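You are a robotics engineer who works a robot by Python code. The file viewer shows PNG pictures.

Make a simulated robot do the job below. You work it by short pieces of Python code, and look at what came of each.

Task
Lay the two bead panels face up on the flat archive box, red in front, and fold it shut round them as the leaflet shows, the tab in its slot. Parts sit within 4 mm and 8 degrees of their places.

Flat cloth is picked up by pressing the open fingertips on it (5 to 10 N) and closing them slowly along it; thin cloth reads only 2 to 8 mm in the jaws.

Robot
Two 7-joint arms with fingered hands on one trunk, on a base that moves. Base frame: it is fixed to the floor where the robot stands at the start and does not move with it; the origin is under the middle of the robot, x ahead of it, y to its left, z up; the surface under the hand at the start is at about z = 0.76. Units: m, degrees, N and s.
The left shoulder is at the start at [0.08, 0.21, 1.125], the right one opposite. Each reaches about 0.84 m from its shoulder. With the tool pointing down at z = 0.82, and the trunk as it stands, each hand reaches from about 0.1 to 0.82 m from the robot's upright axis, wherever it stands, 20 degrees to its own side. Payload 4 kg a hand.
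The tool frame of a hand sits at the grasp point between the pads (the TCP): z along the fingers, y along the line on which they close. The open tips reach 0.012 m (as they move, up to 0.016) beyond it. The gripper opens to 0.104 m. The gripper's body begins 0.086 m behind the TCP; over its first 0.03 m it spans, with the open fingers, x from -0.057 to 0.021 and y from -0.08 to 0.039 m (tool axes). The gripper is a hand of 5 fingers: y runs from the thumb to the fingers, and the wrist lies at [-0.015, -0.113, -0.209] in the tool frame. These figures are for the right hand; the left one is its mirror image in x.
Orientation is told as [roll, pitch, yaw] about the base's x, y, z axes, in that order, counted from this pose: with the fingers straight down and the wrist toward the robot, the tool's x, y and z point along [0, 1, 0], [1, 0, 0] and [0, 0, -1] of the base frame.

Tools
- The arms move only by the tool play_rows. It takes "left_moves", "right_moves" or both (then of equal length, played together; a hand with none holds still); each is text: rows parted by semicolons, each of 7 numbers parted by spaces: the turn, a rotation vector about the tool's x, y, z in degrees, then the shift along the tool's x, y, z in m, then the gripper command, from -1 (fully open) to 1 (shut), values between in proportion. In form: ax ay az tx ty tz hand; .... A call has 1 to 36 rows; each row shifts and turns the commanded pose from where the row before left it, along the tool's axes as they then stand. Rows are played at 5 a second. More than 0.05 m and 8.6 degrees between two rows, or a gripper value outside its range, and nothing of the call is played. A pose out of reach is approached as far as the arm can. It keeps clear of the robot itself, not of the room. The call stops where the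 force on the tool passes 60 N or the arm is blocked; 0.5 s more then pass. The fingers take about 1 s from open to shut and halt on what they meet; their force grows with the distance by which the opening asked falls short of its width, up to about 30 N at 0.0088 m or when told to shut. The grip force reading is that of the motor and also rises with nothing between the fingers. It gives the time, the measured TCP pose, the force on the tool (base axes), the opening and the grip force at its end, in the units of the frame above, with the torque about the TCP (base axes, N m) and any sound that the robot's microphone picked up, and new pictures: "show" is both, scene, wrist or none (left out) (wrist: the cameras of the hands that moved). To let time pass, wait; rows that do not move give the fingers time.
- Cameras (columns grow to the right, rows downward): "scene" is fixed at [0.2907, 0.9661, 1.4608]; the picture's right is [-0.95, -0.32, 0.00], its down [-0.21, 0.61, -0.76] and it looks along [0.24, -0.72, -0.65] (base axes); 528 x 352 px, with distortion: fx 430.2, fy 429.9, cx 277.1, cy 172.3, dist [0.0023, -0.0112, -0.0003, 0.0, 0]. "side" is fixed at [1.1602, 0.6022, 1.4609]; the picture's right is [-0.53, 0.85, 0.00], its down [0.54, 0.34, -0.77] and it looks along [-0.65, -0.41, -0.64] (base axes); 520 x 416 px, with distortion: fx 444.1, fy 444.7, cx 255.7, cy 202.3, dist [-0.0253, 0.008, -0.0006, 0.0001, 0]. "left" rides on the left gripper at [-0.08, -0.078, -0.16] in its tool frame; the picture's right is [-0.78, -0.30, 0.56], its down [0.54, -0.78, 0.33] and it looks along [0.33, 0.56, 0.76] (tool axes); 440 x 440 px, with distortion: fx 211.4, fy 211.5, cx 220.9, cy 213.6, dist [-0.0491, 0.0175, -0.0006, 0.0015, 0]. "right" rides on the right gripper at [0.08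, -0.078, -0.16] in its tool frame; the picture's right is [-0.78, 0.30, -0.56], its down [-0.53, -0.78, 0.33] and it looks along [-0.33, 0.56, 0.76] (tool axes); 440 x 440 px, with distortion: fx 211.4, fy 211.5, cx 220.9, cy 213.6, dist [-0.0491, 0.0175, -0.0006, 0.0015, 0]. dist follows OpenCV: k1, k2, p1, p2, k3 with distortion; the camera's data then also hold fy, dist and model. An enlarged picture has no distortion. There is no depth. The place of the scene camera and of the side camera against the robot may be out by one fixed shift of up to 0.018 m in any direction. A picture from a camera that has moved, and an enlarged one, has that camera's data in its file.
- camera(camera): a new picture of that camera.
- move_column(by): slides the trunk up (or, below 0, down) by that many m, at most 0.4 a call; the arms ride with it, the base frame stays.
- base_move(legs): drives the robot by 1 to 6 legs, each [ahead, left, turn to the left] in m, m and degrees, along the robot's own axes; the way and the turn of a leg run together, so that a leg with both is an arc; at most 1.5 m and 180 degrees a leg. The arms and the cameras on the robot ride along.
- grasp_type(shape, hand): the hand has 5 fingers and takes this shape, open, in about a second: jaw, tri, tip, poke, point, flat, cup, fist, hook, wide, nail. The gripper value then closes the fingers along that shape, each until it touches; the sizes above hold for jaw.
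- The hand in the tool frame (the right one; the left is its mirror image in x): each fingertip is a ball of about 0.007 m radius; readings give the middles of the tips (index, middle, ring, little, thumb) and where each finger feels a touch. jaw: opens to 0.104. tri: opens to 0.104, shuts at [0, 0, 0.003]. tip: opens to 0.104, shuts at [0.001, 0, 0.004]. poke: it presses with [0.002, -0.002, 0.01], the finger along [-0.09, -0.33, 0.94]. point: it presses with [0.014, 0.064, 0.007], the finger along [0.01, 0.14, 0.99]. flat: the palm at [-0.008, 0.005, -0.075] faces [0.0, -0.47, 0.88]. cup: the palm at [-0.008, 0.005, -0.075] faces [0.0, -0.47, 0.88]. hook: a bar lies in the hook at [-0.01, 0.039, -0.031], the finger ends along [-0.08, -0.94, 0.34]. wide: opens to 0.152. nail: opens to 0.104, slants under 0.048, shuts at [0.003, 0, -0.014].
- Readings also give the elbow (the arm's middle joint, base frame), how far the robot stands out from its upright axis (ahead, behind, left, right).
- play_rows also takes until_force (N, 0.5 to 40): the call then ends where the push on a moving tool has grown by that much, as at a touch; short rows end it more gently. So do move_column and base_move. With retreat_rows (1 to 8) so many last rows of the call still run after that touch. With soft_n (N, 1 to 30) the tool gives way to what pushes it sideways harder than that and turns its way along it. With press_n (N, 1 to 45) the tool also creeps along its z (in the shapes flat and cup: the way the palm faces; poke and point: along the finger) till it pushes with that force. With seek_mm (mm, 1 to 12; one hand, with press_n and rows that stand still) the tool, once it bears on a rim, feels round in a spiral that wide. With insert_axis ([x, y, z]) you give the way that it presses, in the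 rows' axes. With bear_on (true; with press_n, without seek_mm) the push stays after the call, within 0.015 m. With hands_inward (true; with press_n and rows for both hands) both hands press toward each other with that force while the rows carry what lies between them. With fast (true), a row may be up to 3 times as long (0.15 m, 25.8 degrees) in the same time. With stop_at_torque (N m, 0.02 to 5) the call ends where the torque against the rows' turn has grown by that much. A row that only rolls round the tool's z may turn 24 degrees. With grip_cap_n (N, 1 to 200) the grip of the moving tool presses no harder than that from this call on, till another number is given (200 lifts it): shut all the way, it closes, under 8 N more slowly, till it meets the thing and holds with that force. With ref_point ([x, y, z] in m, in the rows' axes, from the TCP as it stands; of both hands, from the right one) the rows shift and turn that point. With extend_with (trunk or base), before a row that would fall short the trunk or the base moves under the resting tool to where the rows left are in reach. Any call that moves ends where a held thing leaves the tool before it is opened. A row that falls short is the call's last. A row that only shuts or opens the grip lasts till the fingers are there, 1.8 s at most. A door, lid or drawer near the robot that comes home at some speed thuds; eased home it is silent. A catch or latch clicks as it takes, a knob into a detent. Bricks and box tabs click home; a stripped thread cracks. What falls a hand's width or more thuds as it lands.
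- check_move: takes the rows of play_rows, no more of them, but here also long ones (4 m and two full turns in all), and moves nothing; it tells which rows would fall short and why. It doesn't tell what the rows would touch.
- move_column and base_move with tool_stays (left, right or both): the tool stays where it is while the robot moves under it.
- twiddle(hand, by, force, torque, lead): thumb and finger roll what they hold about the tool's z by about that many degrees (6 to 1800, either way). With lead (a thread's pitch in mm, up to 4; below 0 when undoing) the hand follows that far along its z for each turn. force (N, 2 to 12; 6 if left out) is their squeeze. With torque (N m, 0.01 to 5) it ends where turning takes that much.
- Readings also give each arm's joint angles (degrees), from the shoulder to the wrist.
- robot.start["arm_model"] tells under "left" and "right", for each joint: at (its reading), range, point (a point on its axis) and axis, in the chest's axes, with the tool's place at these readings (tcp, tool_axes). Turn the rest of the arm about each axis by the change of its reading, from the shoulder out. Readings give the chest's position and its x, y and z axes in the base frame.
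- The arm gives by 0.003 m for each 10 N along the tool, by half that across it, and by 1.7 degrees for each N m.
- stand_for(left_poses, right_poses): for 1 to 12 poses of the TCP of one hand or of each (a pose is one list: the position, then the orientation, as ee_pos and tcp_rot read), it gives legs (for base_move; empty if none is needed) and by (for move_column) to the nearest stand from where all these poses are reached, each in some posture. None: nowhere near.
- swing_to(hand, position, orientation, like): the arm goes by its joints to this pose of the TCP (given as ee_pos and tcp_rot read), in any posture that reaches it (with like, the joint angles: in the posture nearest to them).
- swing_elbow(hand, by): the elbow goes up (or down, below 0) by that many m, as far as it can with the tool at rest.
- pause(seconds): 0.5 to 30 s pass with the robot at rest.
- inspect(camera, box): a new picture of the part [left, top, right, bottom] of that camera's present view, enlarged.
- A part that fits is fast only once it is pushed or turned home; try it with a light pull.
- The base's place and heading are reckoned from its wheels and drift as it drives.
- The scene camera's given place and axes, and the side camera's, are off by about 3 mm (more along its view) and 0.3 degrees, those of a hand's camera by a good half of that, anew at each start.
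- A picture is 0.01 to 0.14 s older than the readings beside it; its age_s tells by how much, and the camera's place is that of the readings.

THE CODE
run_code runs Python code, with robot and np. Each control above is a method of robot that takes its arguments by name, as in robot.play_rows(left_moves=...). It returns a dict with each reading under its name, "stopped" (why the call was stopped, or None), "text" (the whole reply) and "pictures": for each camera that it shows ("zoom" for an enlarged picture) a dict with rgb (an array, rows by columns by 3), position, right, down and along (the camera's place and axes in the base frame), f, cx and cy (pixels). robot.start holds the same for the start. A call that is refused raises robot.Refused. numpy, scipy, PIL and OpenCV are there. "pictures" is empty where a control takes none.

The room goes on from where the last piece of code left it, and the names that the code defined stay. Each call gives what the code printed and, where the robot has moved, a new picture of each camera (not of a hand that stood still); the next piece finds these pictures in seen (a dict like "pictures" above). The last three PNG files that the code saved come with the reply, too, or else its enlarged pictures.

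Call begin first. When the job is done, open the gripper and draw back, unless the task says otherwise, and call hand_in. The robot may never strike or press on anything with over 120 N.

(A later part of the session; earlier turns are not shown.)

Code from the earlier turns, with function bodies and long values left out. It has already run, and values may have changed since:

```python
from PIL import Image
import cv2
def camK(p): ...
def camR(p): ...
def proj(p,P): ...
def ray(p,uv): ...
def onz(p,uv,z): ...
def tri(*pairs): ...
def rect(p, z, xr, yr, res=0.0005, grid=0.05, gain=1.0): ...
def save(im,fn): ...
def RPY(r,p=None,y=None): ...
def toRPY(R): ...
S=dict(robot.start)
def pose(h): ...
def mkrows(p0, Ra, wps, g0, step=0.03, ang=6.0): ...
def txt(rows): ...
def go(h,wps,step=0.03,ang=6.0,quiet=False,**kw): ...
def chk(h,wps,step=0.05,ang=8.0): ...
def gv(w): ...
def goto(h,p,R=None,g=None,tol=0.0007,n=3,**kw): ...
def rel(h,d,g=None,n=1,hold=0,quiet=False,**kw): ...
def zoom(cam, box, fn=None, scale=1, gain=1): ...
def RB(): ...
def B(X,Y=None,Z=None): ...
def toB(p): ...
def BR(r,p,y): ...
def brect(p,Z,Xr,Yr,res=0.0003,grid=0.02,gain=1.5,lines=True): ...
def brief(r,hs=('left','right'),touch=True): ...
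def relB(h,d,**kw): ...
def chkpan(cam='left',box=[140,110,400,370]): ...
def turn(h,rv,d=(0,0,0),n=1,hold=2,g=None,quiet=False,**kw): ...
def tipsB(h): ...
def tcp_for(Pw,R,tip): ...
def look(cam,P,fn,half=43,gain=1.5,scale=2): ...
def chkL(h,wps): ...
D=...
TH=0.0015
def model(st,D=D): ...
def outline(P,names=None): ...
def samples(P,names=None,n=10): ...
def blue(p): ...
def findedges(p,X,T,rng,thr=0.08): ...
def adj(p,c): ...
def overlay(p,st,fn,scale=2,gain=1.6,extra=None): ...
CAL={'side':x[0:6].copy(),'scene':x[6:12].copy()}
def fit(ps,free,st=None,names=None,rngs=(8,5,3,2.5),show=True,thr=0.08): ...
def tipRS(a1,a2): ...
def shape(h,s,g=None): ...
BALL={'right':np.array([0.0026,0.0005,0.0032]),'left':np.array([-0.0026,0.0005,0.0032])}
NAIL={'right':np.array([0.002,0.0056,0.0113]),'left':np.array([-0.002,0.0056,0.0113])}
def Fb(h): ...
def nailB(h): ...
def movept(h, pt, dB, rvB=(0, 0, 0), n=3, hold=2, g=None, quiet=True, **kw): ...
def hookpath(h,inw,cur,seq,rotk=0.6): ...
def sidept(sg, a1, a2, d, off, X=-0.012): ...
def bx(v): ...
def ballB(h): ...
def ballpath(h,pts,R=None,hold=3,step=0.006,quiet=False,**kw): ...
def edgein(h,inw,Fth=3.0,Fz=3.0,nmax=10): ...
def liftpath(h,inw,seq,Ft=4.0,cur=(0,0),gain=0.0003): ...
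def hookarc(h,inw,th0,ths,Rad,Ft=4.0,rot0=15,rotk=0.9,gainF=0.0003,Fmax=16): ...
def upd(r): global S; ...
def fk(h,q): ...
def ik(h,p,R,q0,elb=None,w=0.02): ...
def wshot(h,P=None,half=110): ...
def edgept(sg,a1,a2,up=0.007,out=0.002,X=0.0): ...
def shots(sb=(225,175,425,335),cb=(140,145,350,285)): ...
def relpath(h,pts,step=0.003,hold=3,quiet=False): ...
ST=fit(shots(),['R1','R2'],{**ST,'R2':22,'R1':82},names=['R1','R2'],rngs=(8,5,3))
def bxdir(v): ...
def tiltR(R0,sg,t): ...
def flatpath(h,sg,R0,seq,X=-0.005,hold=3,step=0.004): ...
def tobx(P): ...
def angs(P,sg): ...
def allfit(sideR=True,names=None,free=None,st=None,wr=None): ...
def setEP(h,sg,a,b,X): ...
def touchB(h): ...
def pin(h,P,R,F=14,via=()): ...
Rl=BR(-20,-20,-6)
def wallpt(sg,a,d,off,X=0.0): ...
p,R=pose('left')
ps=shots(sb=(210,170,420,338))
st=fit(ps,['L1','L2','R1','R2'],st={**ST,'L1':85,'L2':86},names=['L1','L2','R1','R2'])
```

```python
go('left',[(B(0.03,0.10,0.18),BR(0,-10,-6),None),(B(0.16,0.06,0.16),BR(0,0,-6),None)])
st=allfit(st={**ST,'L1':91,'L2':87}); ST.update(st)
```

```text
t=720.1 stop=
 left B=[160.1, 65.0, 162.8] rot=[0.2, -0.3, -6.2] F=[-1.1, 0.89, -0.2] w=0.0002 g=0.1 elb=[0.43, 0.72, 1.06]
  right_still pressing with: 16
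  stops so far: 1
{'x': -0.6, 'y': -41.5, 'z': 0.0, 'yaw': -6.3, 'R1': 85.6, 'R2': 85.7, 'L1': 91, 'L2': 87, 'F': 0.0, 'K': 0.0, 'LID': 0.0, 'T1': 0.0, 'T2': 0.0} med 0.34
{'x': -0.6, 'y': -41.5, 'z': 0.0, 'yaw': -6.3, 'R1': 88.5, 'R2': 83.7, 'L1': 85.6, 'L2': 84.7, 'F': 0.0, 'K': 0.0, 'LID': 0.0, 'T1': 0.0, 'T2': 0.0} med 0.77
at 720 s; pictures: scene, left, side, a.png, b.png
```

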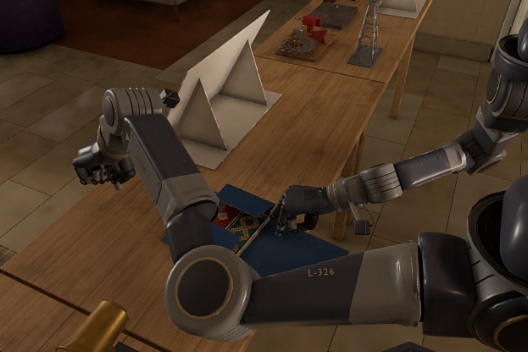

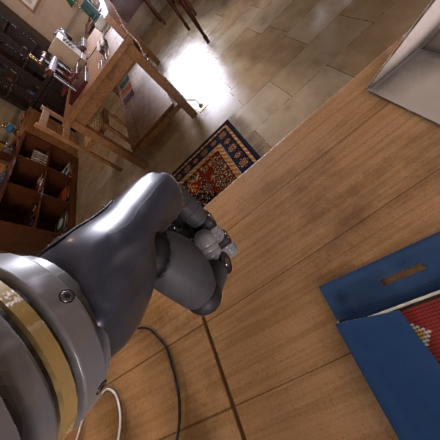

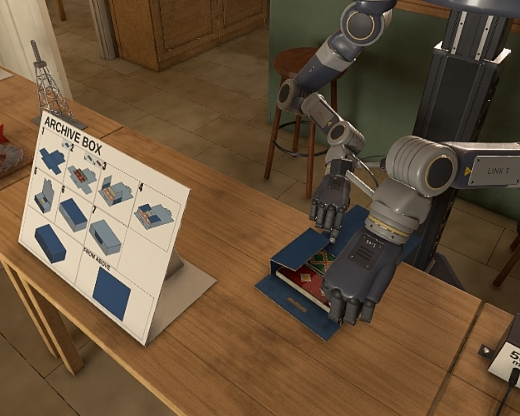

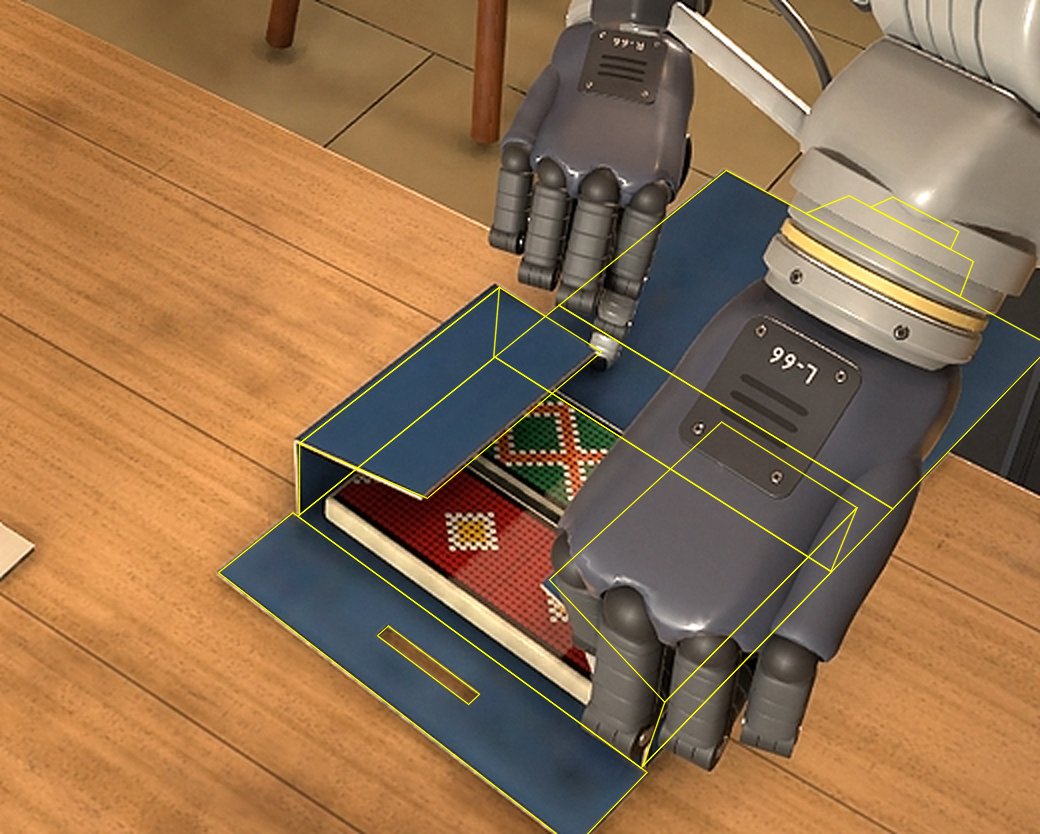

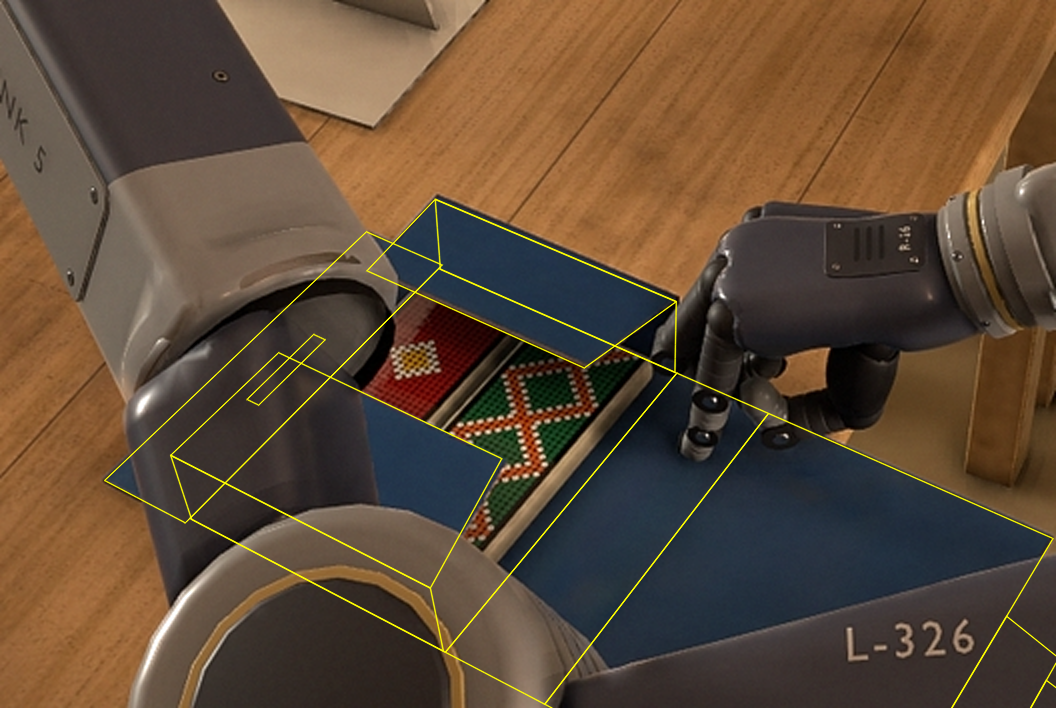

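```python
ST.update(L1=91,L2=87,R1=87,R2=83)
def panover(p,fn,dx=(0,0),dy=(0,0),scale=2,crop=None):
    im=np.clip(p['rgb']*1.3,0,255).astype(np.uint8); im=cv2.resize(im,None,fx=scale,fy=scale,interpolation=cv2.INTER_CUBIC)
    for k,cx in enumerate((0.03,-0.03)):
        for Z,col in ((0.0135,(0,255,255)),(0.0015,(255,0,255))):
            c=np.array([bx([cx+dx[k]+sx*0.028,dy[k]+sy*0.08,Z]) for sx,sy in ((1,1),(1,-1),(-1,-1),(-1,1))])
            u=(proj(p,c)+0.5)*scale-0.5
            cv2.polylines(im,[np.round(u*16).astype(np.int32)],True,col,1,cv2.LINE_AA,4)
    u=(proj(p,model(ST)['F'])+0.5)*scale-0.5; cv2.polylines(im,[np.round(u*16).astype(np.int32)],True,(255,255,0),1,cv2.LINE_AA,4)
    if crop is None:
        u=proj(p,np.array([bx([sx*0.11,sy*0.1,0]) for sx in (-0.7,1) for sy in (-1,1)]))*scale; crop=[max(0,int(u[:,0].min())),max(0,int(u[:,1].min())),int(u[:,0].max()),int(u[:,1].max())]
    Image.fromarray(im[crop[1]:crop[3],crop[0]:crop[2]]).save(fn)
print(ps[0]['rgb'].shape)
panover(ps[0],'a.png')
panover(shots()[1],'b.png')
```

```text
(417, 520, 3)
at 720 s; pictures: a.png, b.png
```

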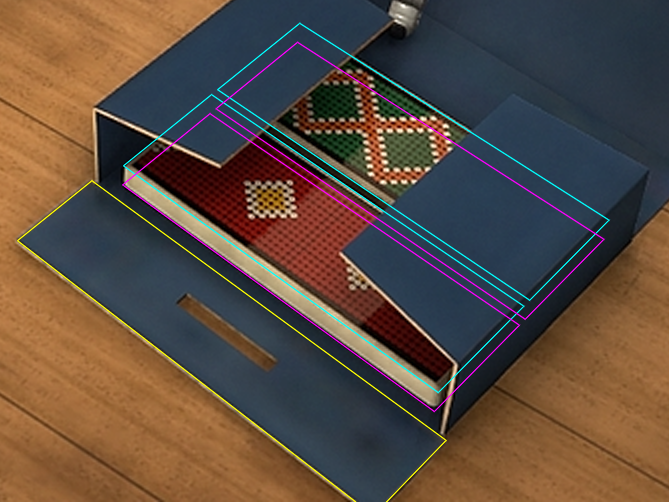

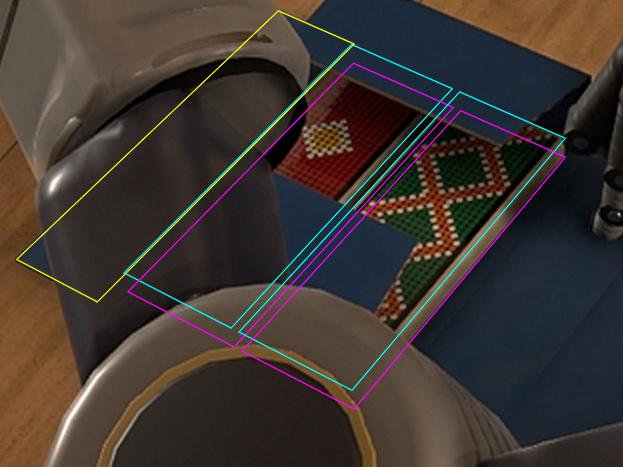

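```python
p,R=pose('right')
go('right',[(p+[0,0,0.03],R,None)],quiet=True)
pin('right',bx([-0.102,-0.008,0.009]),BR(0,-25,15),28)
NAIL['left']=np.array([-0.002,0.0211,-0.0055]); NAIL['right']=np.array([0.002,0.0211,-0.0055])
shape('left','nail',gv(0.035))
Rn=BR(0,7,ST['yaw'])
EX=D['a']+D['fw']
goto('left',tcp_for(bx([EX+0.008,0.0,0.04]),Rn,NAIL['left']),Rn)
print(nailB('left'),tipsB('left').round(1))
look('side',bx([0.08,0,0.04]),'a.png',50,1.3); look('scene',bx([0.08,0,0.04]),'b.png',50,1.5)
```

```text
t=726.5 stop=
 right B=[-104.8, -41.8, 9.3] rot=[1.0, -26.6, 14.9] F=[-3.79, -2.4, 21.97] w=0.0000 g=0.0 elb=[0.12, 0.13, 0.84]
   touch(B) [[-98.1, -34.0, 2.6], None, None, None, None]
  right_still pressing with: 28
  stops so far: 1
[-103.6  -38.4    7.4]
t=733.0 stop=
 left B=[93.2, -52.9, 37.1] rot=[0.2, 6.9, -6.0] F=[0.35, 0.54, -1.4] w=0.0359 g=0.0 elb=[0.43, 0.65, 1.01]
  right_still pressing with: 28
  stops so far: 1
[114.46221206 -57.21042195  40.01831408] [[119.3 -57.5  48.2]
 [ 94.6 -44.2  84. ]
 [ 96.1 -28.9  92.5]
 [ 95.9 -17.6 100.1]
 [ 70.2 -51.3  54.7]]
at 733 s; pictures: scene, right, left, side, a.png, b.png
```

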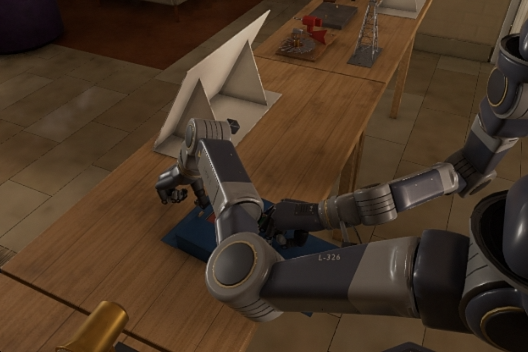

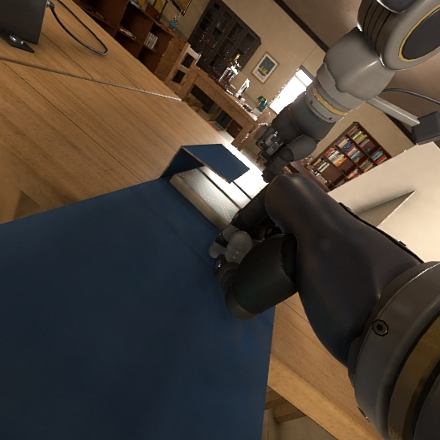

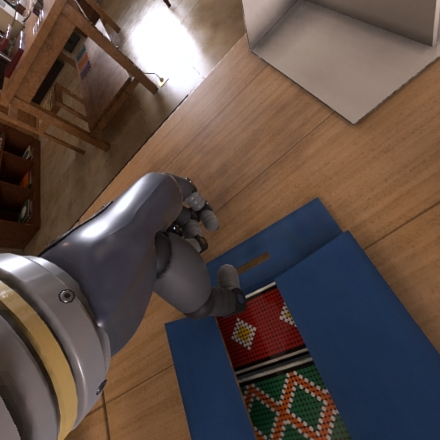

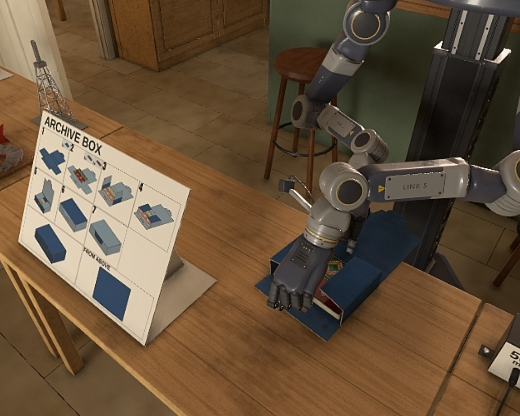

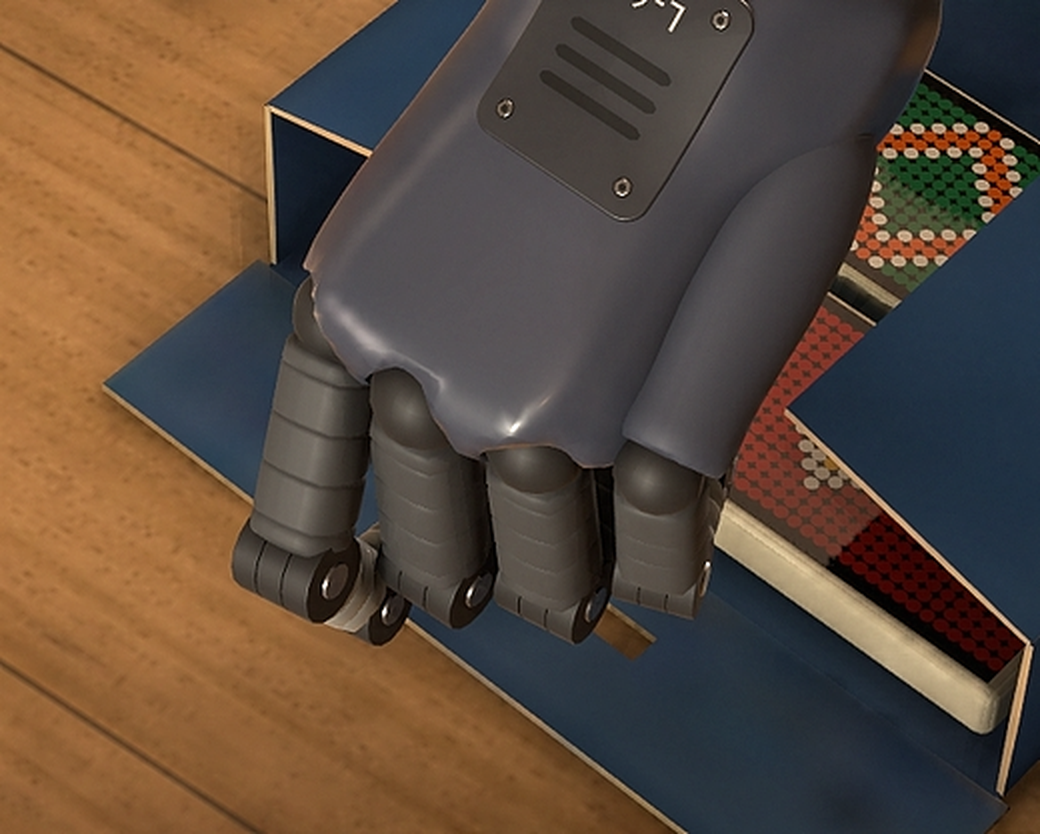

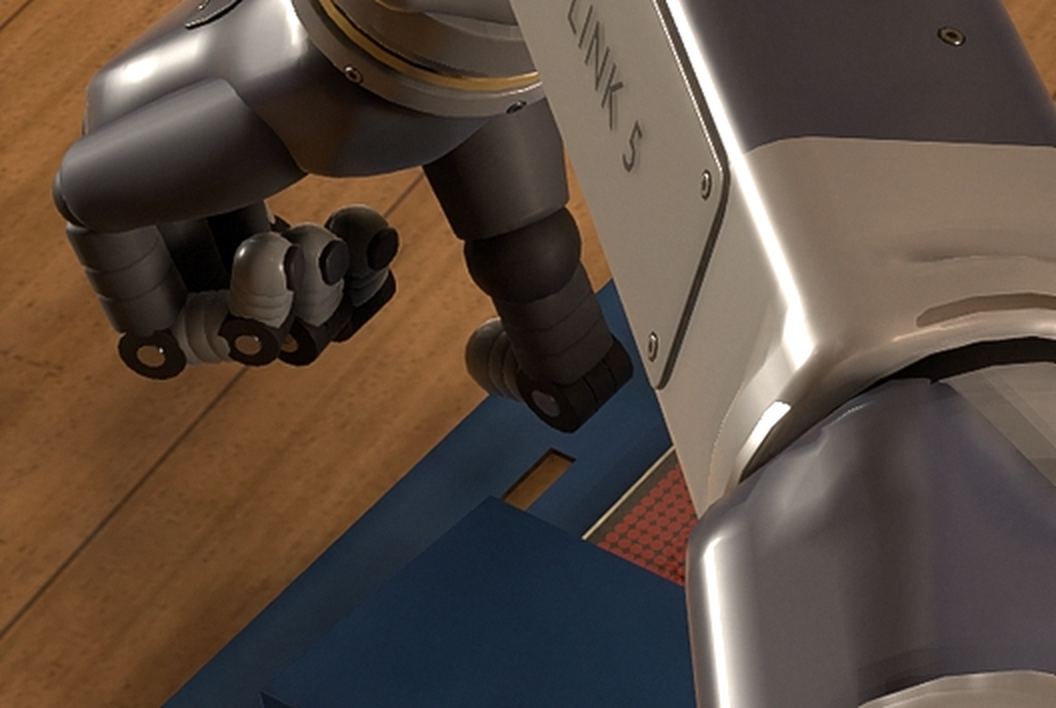

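```python
pa=look('scene',bx([0.08,0,0.04]),None,50); pl=zoom('left',[170,170,320,330],'a.png',2,2.0)
print(pa['rgb'].shape,pl['rgb'].shape)
pa=adj(pa,CAL['scene'])
```

```text
(354, 528, 3) (440, 440, 3)
at 733 s; pictures: a.png
```

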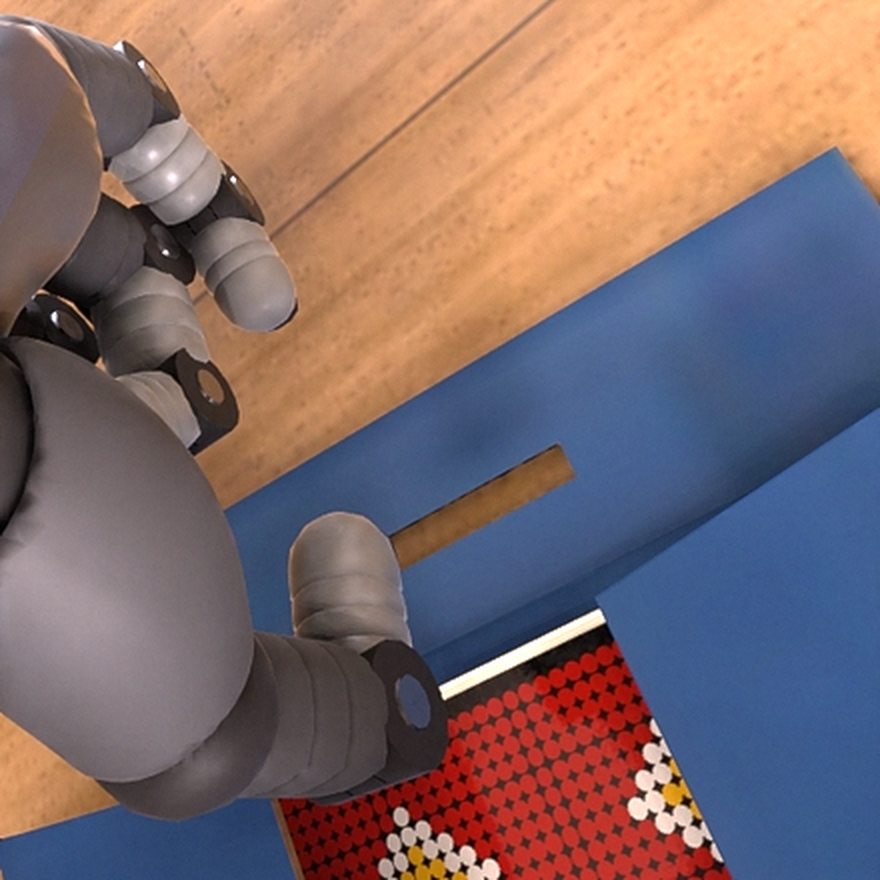

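```python
X,e=tri((pa,(578/2,385/2)),(pl,(372/2,718/2))); print(tobx(X)*1000,e)
p,R=pose('left'); TJ=R.T@(X-p); print(TJ)
X2,e=tri((pa,(490/2,350/2)),(pl,(345/2,565/2))); print(tobx(X2)*1000,e, tobx(p+R@np.array(S['left_fingertips'][4]))*1000)
for pit in (7,12,16):
    R_=BR(0,pit,ST['yaw']); P=tcp_for(bx([EX-0.003,0,0]),R_,NAIL['left']); print(pit,(tobx(P+R_@TJ)*1000).round(1))
```

```text
[53.06042852  1.44304766 59.39322818] [0.0007764961548192324, 0.0007764961548192861]
[ 0.00274075 -0.04382876 -0.01714254]
[75.5177788  -0.28610368 55.48627973] [0.0025453688551915887, 0.0025453688551916875] [71.47581063 -1.99455833 54.69409269]
7 [43.9  4.7 19.5]
12 [45.8  4.7 24.9]
16 [47.7  4.7 29.1]
at 733 s; pictures: none, as the robot has not moved
```

```python
Rn=BR(0,14,ST['yaw'])
goto('left',tcp_for(bx([EX+0.009,-0.006,0.008]),Rn,NAIL['left']),Rn)
r=relB('left',[0,0,-0.012],n=12,hold=0,until_force=2.0)
r=relB('left',[0,0,0],hold=3)
print(tobx(pose('left')[0]+pose('left')[1]@NAIL['left'])*1000, S.get('left_touch'))
pl=zoom('left',[170,170,320,330],'a.png',2,2.0)
look('side',bx([0.11,0,0.0]),'b.png',43,1.3)
```

```text
t=735.8 stop=
 left B=[96.7, -56.1, 9.3] rot=[0.1, 14.2, -6.4] F=[-0.34, 0.37, -0.2] w=0.0359 g=0.0 elb=[0.42, 0.62, 1.01]
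  right_still pressing with: 28
  stops so far: 1
t=738.7 stop=stopped in row 12 (left hand): the force on the tool changed by as much as was asked; the commanded pose now l
 left B=[94.4, -56.9, -0.2] rot=[0.0, 14.1, -6.4] F=[0.16, -1.49, 2.1] w=0.0354 g=0.1 elb=[0.42, 0.62, 1.01]
   touch(B) [[123.8, -65.0, -0.2], None, None, None, None]
  right_still pressing with: 28
  stops so far: 1
  stopped in row 12 (left hand): the force on the tool changed by as much as was asked; the commanded pose now lies on the row's line, as far along as the tool got
t=739.6 stop=
 left B=[94.1, -57.1, 0.2] rot=[0.0, 14.1, -6.4] F=[0.07, -0.51, 1.81] w=0.0347 g=0.2 elb=[0.42, 0.62, 1.01]
   touch(B) [[123.1, -64.3, -0.3], None, None, None, None]
  right_still pressing with: 28
  stops so far: 1
[117.71125248  -7.02409736   0.39401934] [[-0.004, 0.0288, -0.0067], None, None, None, None]
at 740 s; pictures: scene, left, side, a.png, b.png
```

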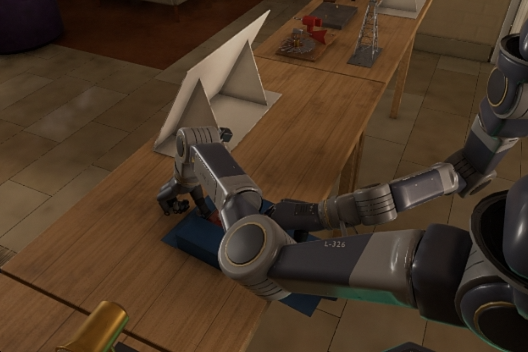

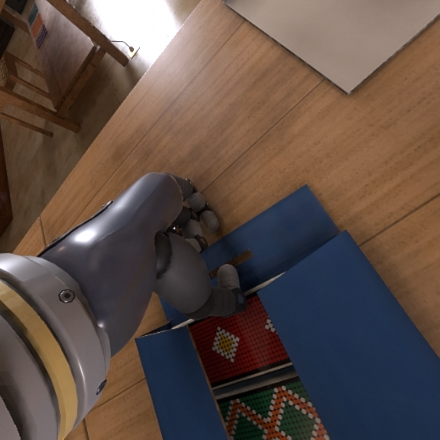

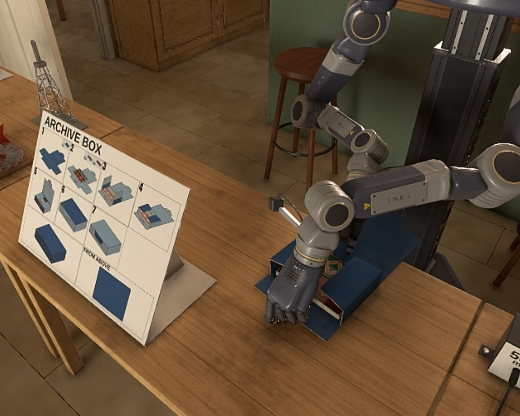

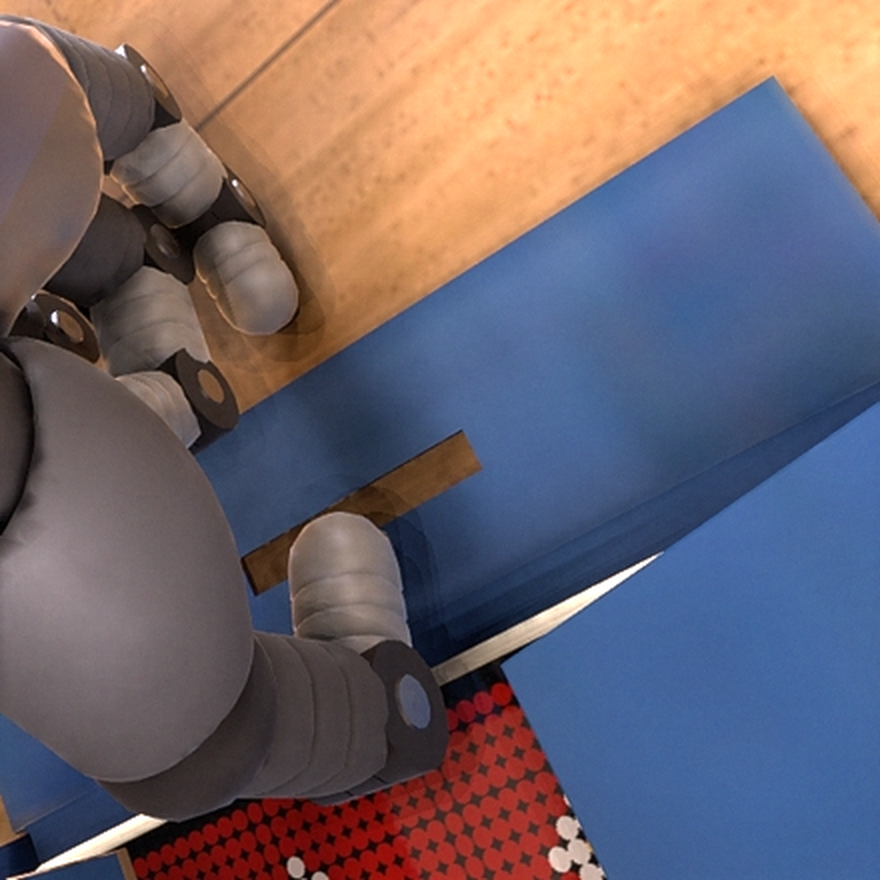

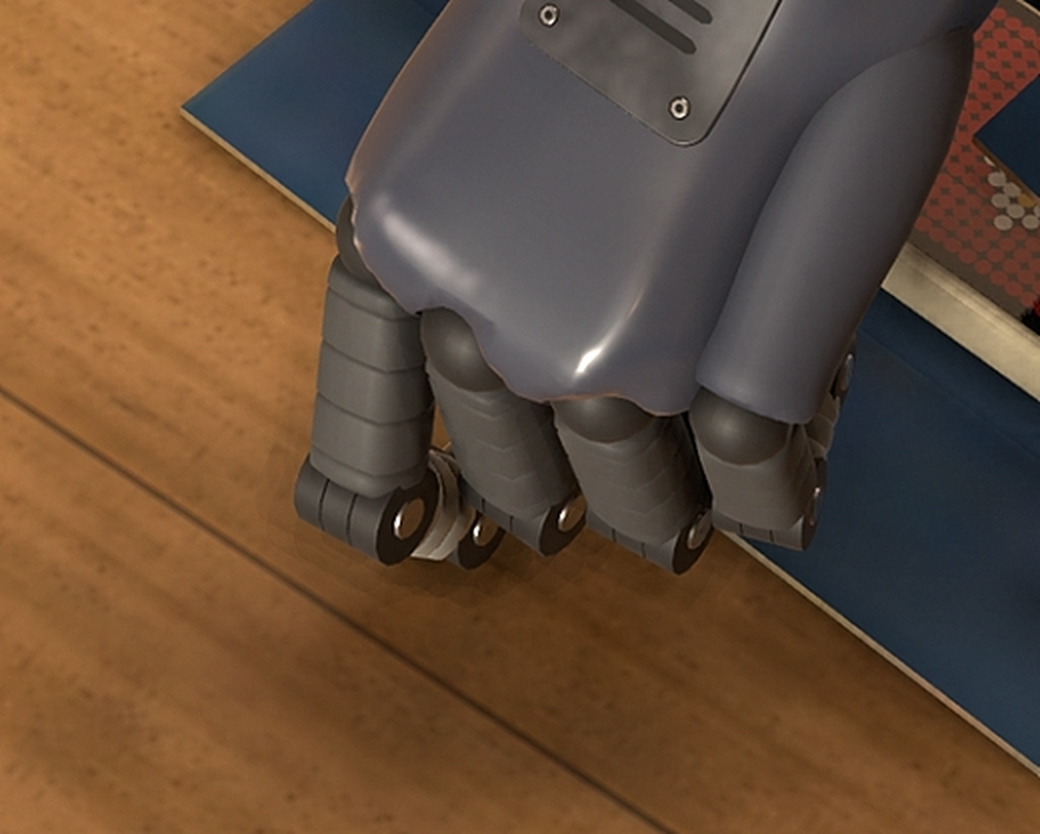

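```python
movept('left',NAIL['left'],[0,0,-0.0004],[0,-1.5,0],n=1)
inwF=RB().T@bxdir([-1,0,0])
ok=edgein('left',inwF,Fth=8.0,Fz=3.0,nmax=16); print(ok,S.get('left_touch'),Fb('right').round(1),ballB('right').round(1))
pl=zoom('left',[170,170,320,330],'a.png',2,2.0)
look('side',bx([0.09,0,0.0]),'b.png',60,1.3)
```

```text
[115.2 -59.1  -0.5] [-0.26 -0.31  1.17]
[114.9 -59.7   0.5] [0.79 0.63 2.19]
[113.4 -59.8  -1.2] [ 1.26 -0.29  3.08]
[112.1 -57.9   0. ] [ 0.12 -0.83  2.25]
[111.1 -60.2  -0.4] [0.88 0.35 3.74]
[108.3 -58.8   0.4] [0.27 0.24 2.58]
[108.6 -58.8  -0.6] [0.86 0.21 3.13]
[106.5 -58.3   0.6] [ 1.14 -0.32  2.88]
[105.6 -58.6  -0.5] [1.34 0.67 2.37]
[ 1.051e+02 -5.870e+01 -1.000e-01] [ 3.43 -0.53  3.68]
[104.9 -60.8   0.6] [6.3  0.24 2.85]
[104.5 -60.6   0.8] [ 9.89 -1.4   0.99]
True [[0.0005, 0.0214, -0.0075], None, None, None, [-0.0024, -0.0321, -0.0076]] [-10.2  -1.   26.2] [-104.3  -35.7    5.6]
at 758 s; pictures: scene, right, left, side, a.png, b.png
```

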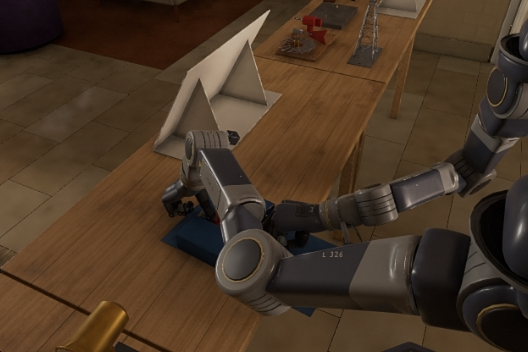

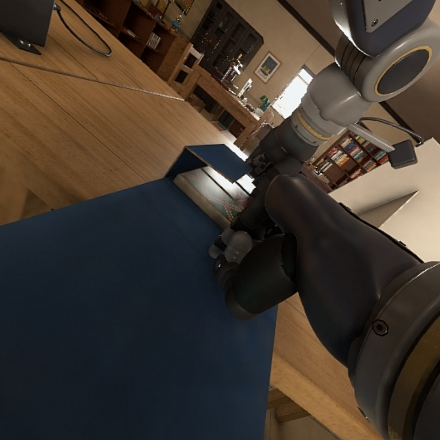

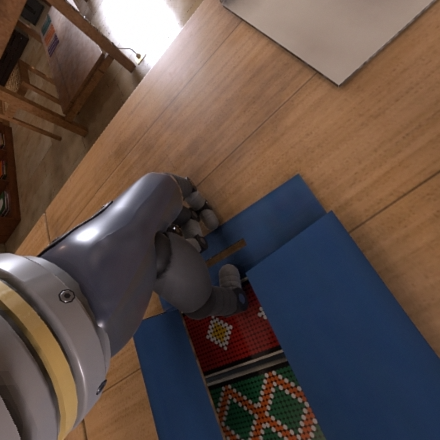

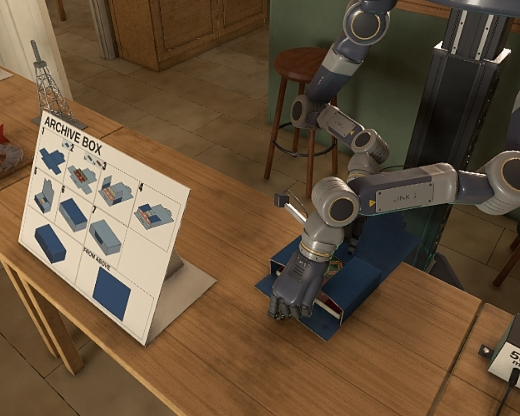

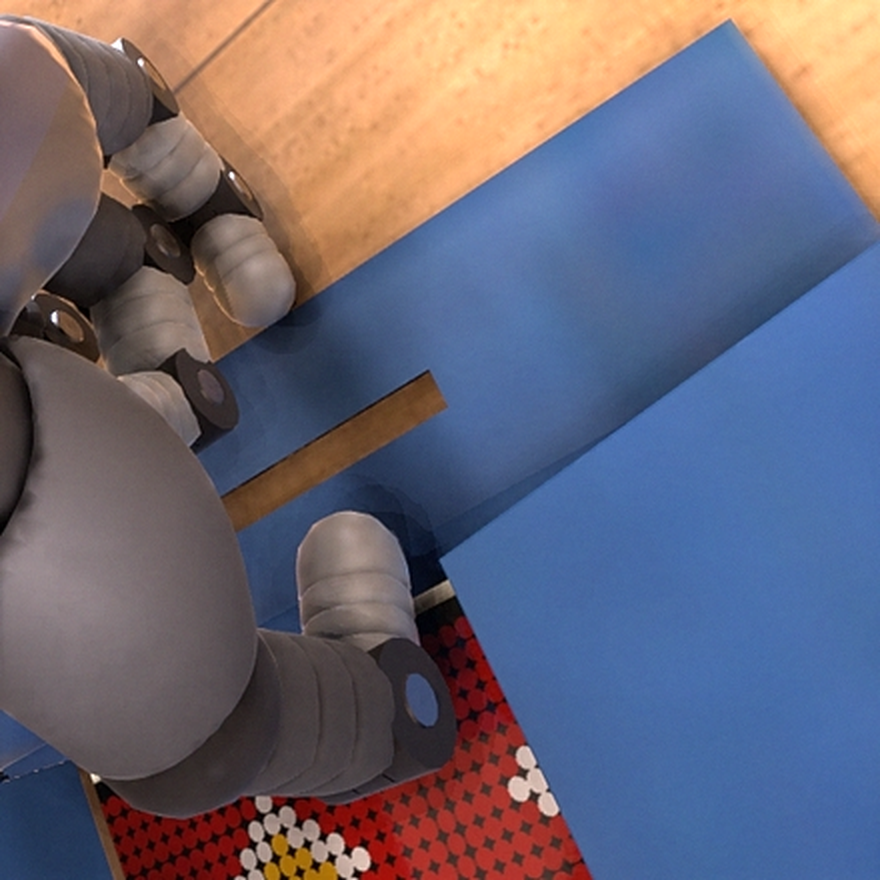

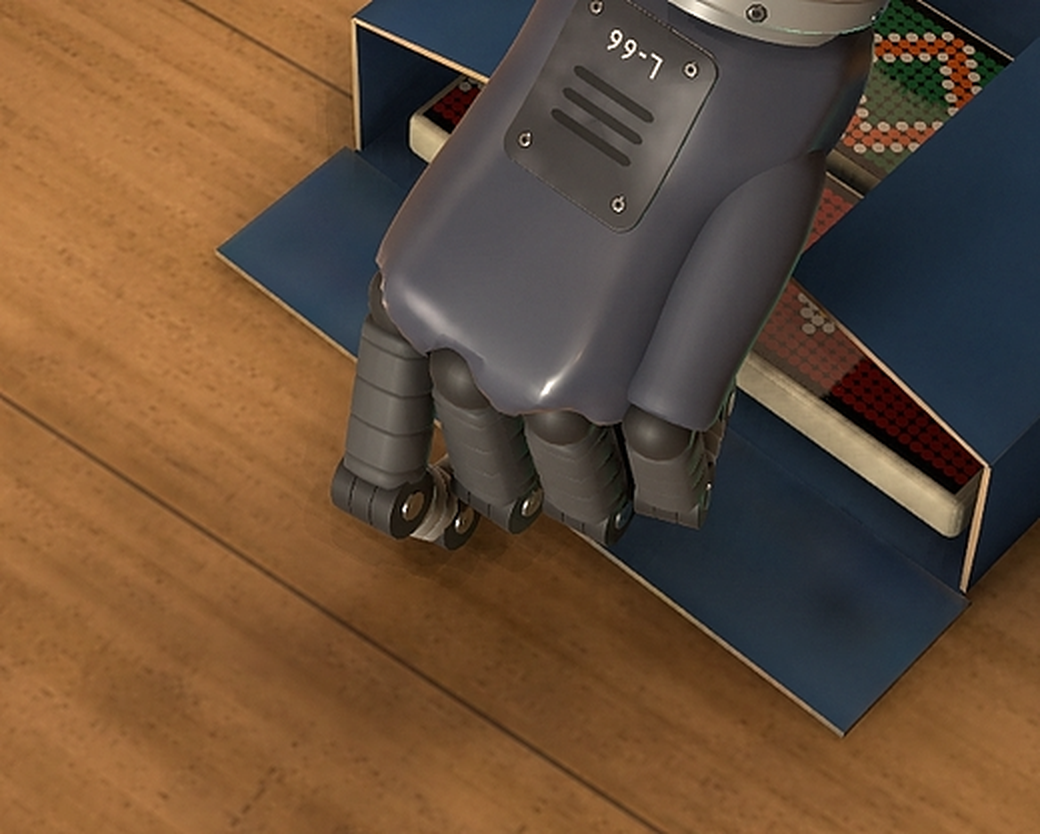

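```python
th,ok=hookarc('left',inwF,0,[3,6,10,15],D['fw'],Ft=11,rotk=0,Fmax=20); print(th,ok,S.get('left_touch'))
pl=zoom('left',[150,150,340,340],'a.png',2,2.0)
look('side',bx([0.09,0,0.0]),'b.png',60,1.3)
```

```text
3 [100.8 -59.9   1.6] Fr 0.24 Ft -0.23 Fx 0.08 [ 0.5 12.5 -6.4]
3 False None
at 760 s; pictures: scene, left, side, a.png, b.png
```

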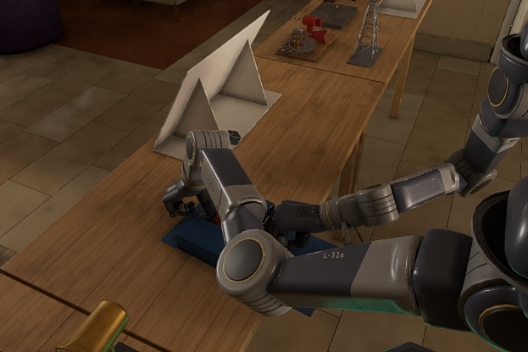

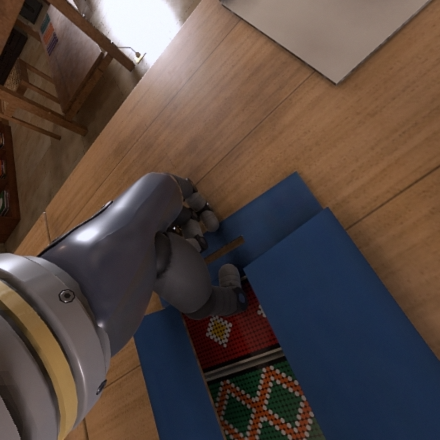

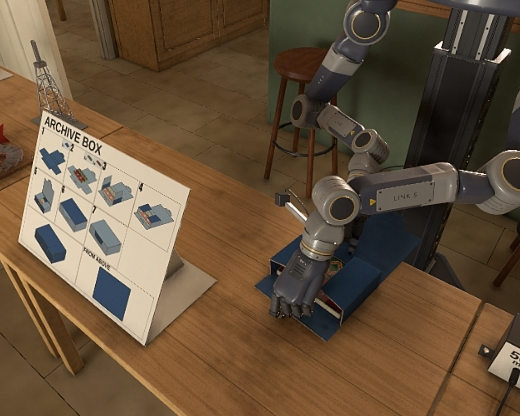

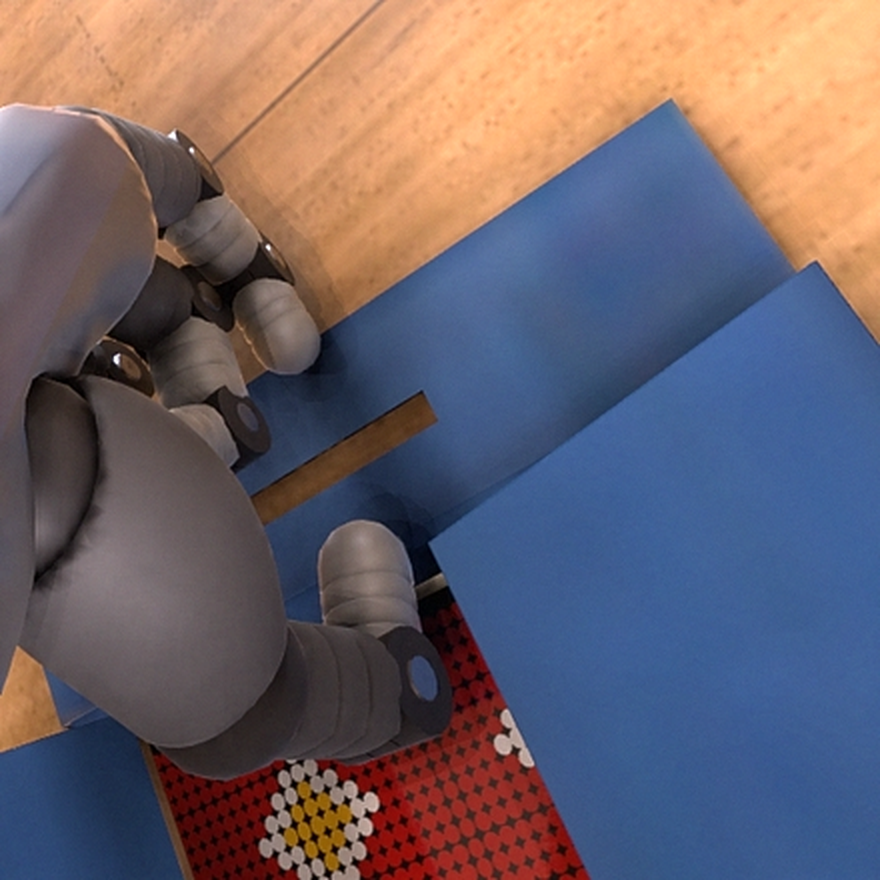

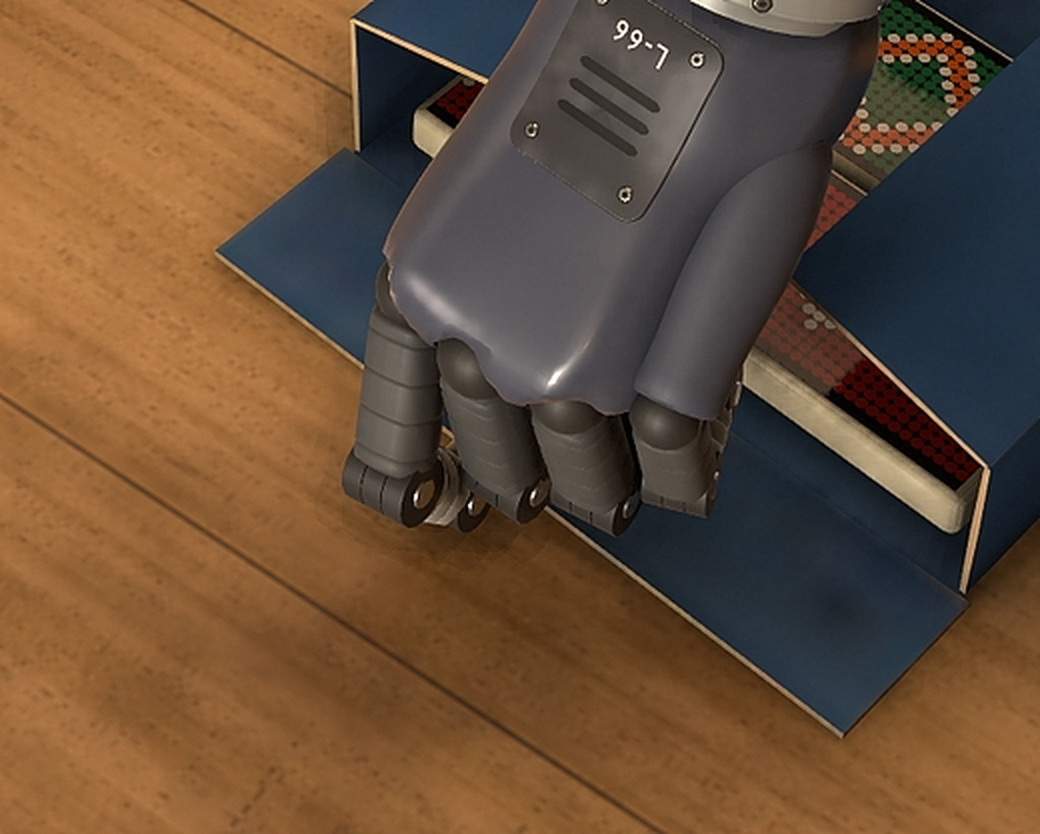

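```python
p,R=pose('left')
go('left',[(p+bxdir([0.004,0,0.02]),R,None),(p+bxdir([0.02,0,0.09]),BR(0,0,ST['yaw']),None)],step=0.015)
shape('left','hook')
print(S['left_fingertips'])
a=zoom('left',[170,170,320,330],'c.png',2,2.0)
go('left',[(B(0.0,0.12,0.16),BR(0,-20,ST['yaw']),None),(B(-0.06,0.16,0.14),BR(0,-30,-4),None)])
ps=shots(sb=(230,200,400,336),cb=(150,165,320,278))
st=fit(ps,['x','y','yaw'],names=['F','slot','LID','K'],show=False); ST.update(st)
panover(ps[0],'a.png',scale=2.5); panover(ps[1],'b.png',scale=2.5)
```

```text
t=762.0 stop=
 left B=[101.4, -55.4, 91.6] rot=[0.0, -0.2, -6.4] F=[-0.93, 0.21, 0.6] w=0.0350 g=0.1 elb=[0.43, 0.67, 1.02]
  right_still pressing with: 28
  stops so far: 1
[[-0.0082, 0.0357, -0.0139], [0.0104, 0.0379, -0.0104], [0.0273, 0.0326, -0.0137], [0.0462, 0.0257, -0.0288], [-0.0494, 0.0502, -0.0422]]
t=766.4 stop=
 left B=[-59.3, 159.3, 139.1] rot=[-0.4, -30.0, -3.9] F=[0.4, 0.04, 0.9] w=0.0396 g=0.1 elb=[0.18, 0.87, 0.91]
  right_still pressing with: 28
  stops so far: 1
{'x': -0.0, 'y': -41.3, 'z': 0.0, 'yaw': -6.3, 'R1': 87, 'R2': 83, 'L1': 91, 'L2': 87, 'F': 0.0, 'K': 0.0, 'LID': 0.0, 'T1': 0.0, 'T2': 0.0} med 0.34
at 766 s; pictures: scene, left, side, c.png, a.png, b.png
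```

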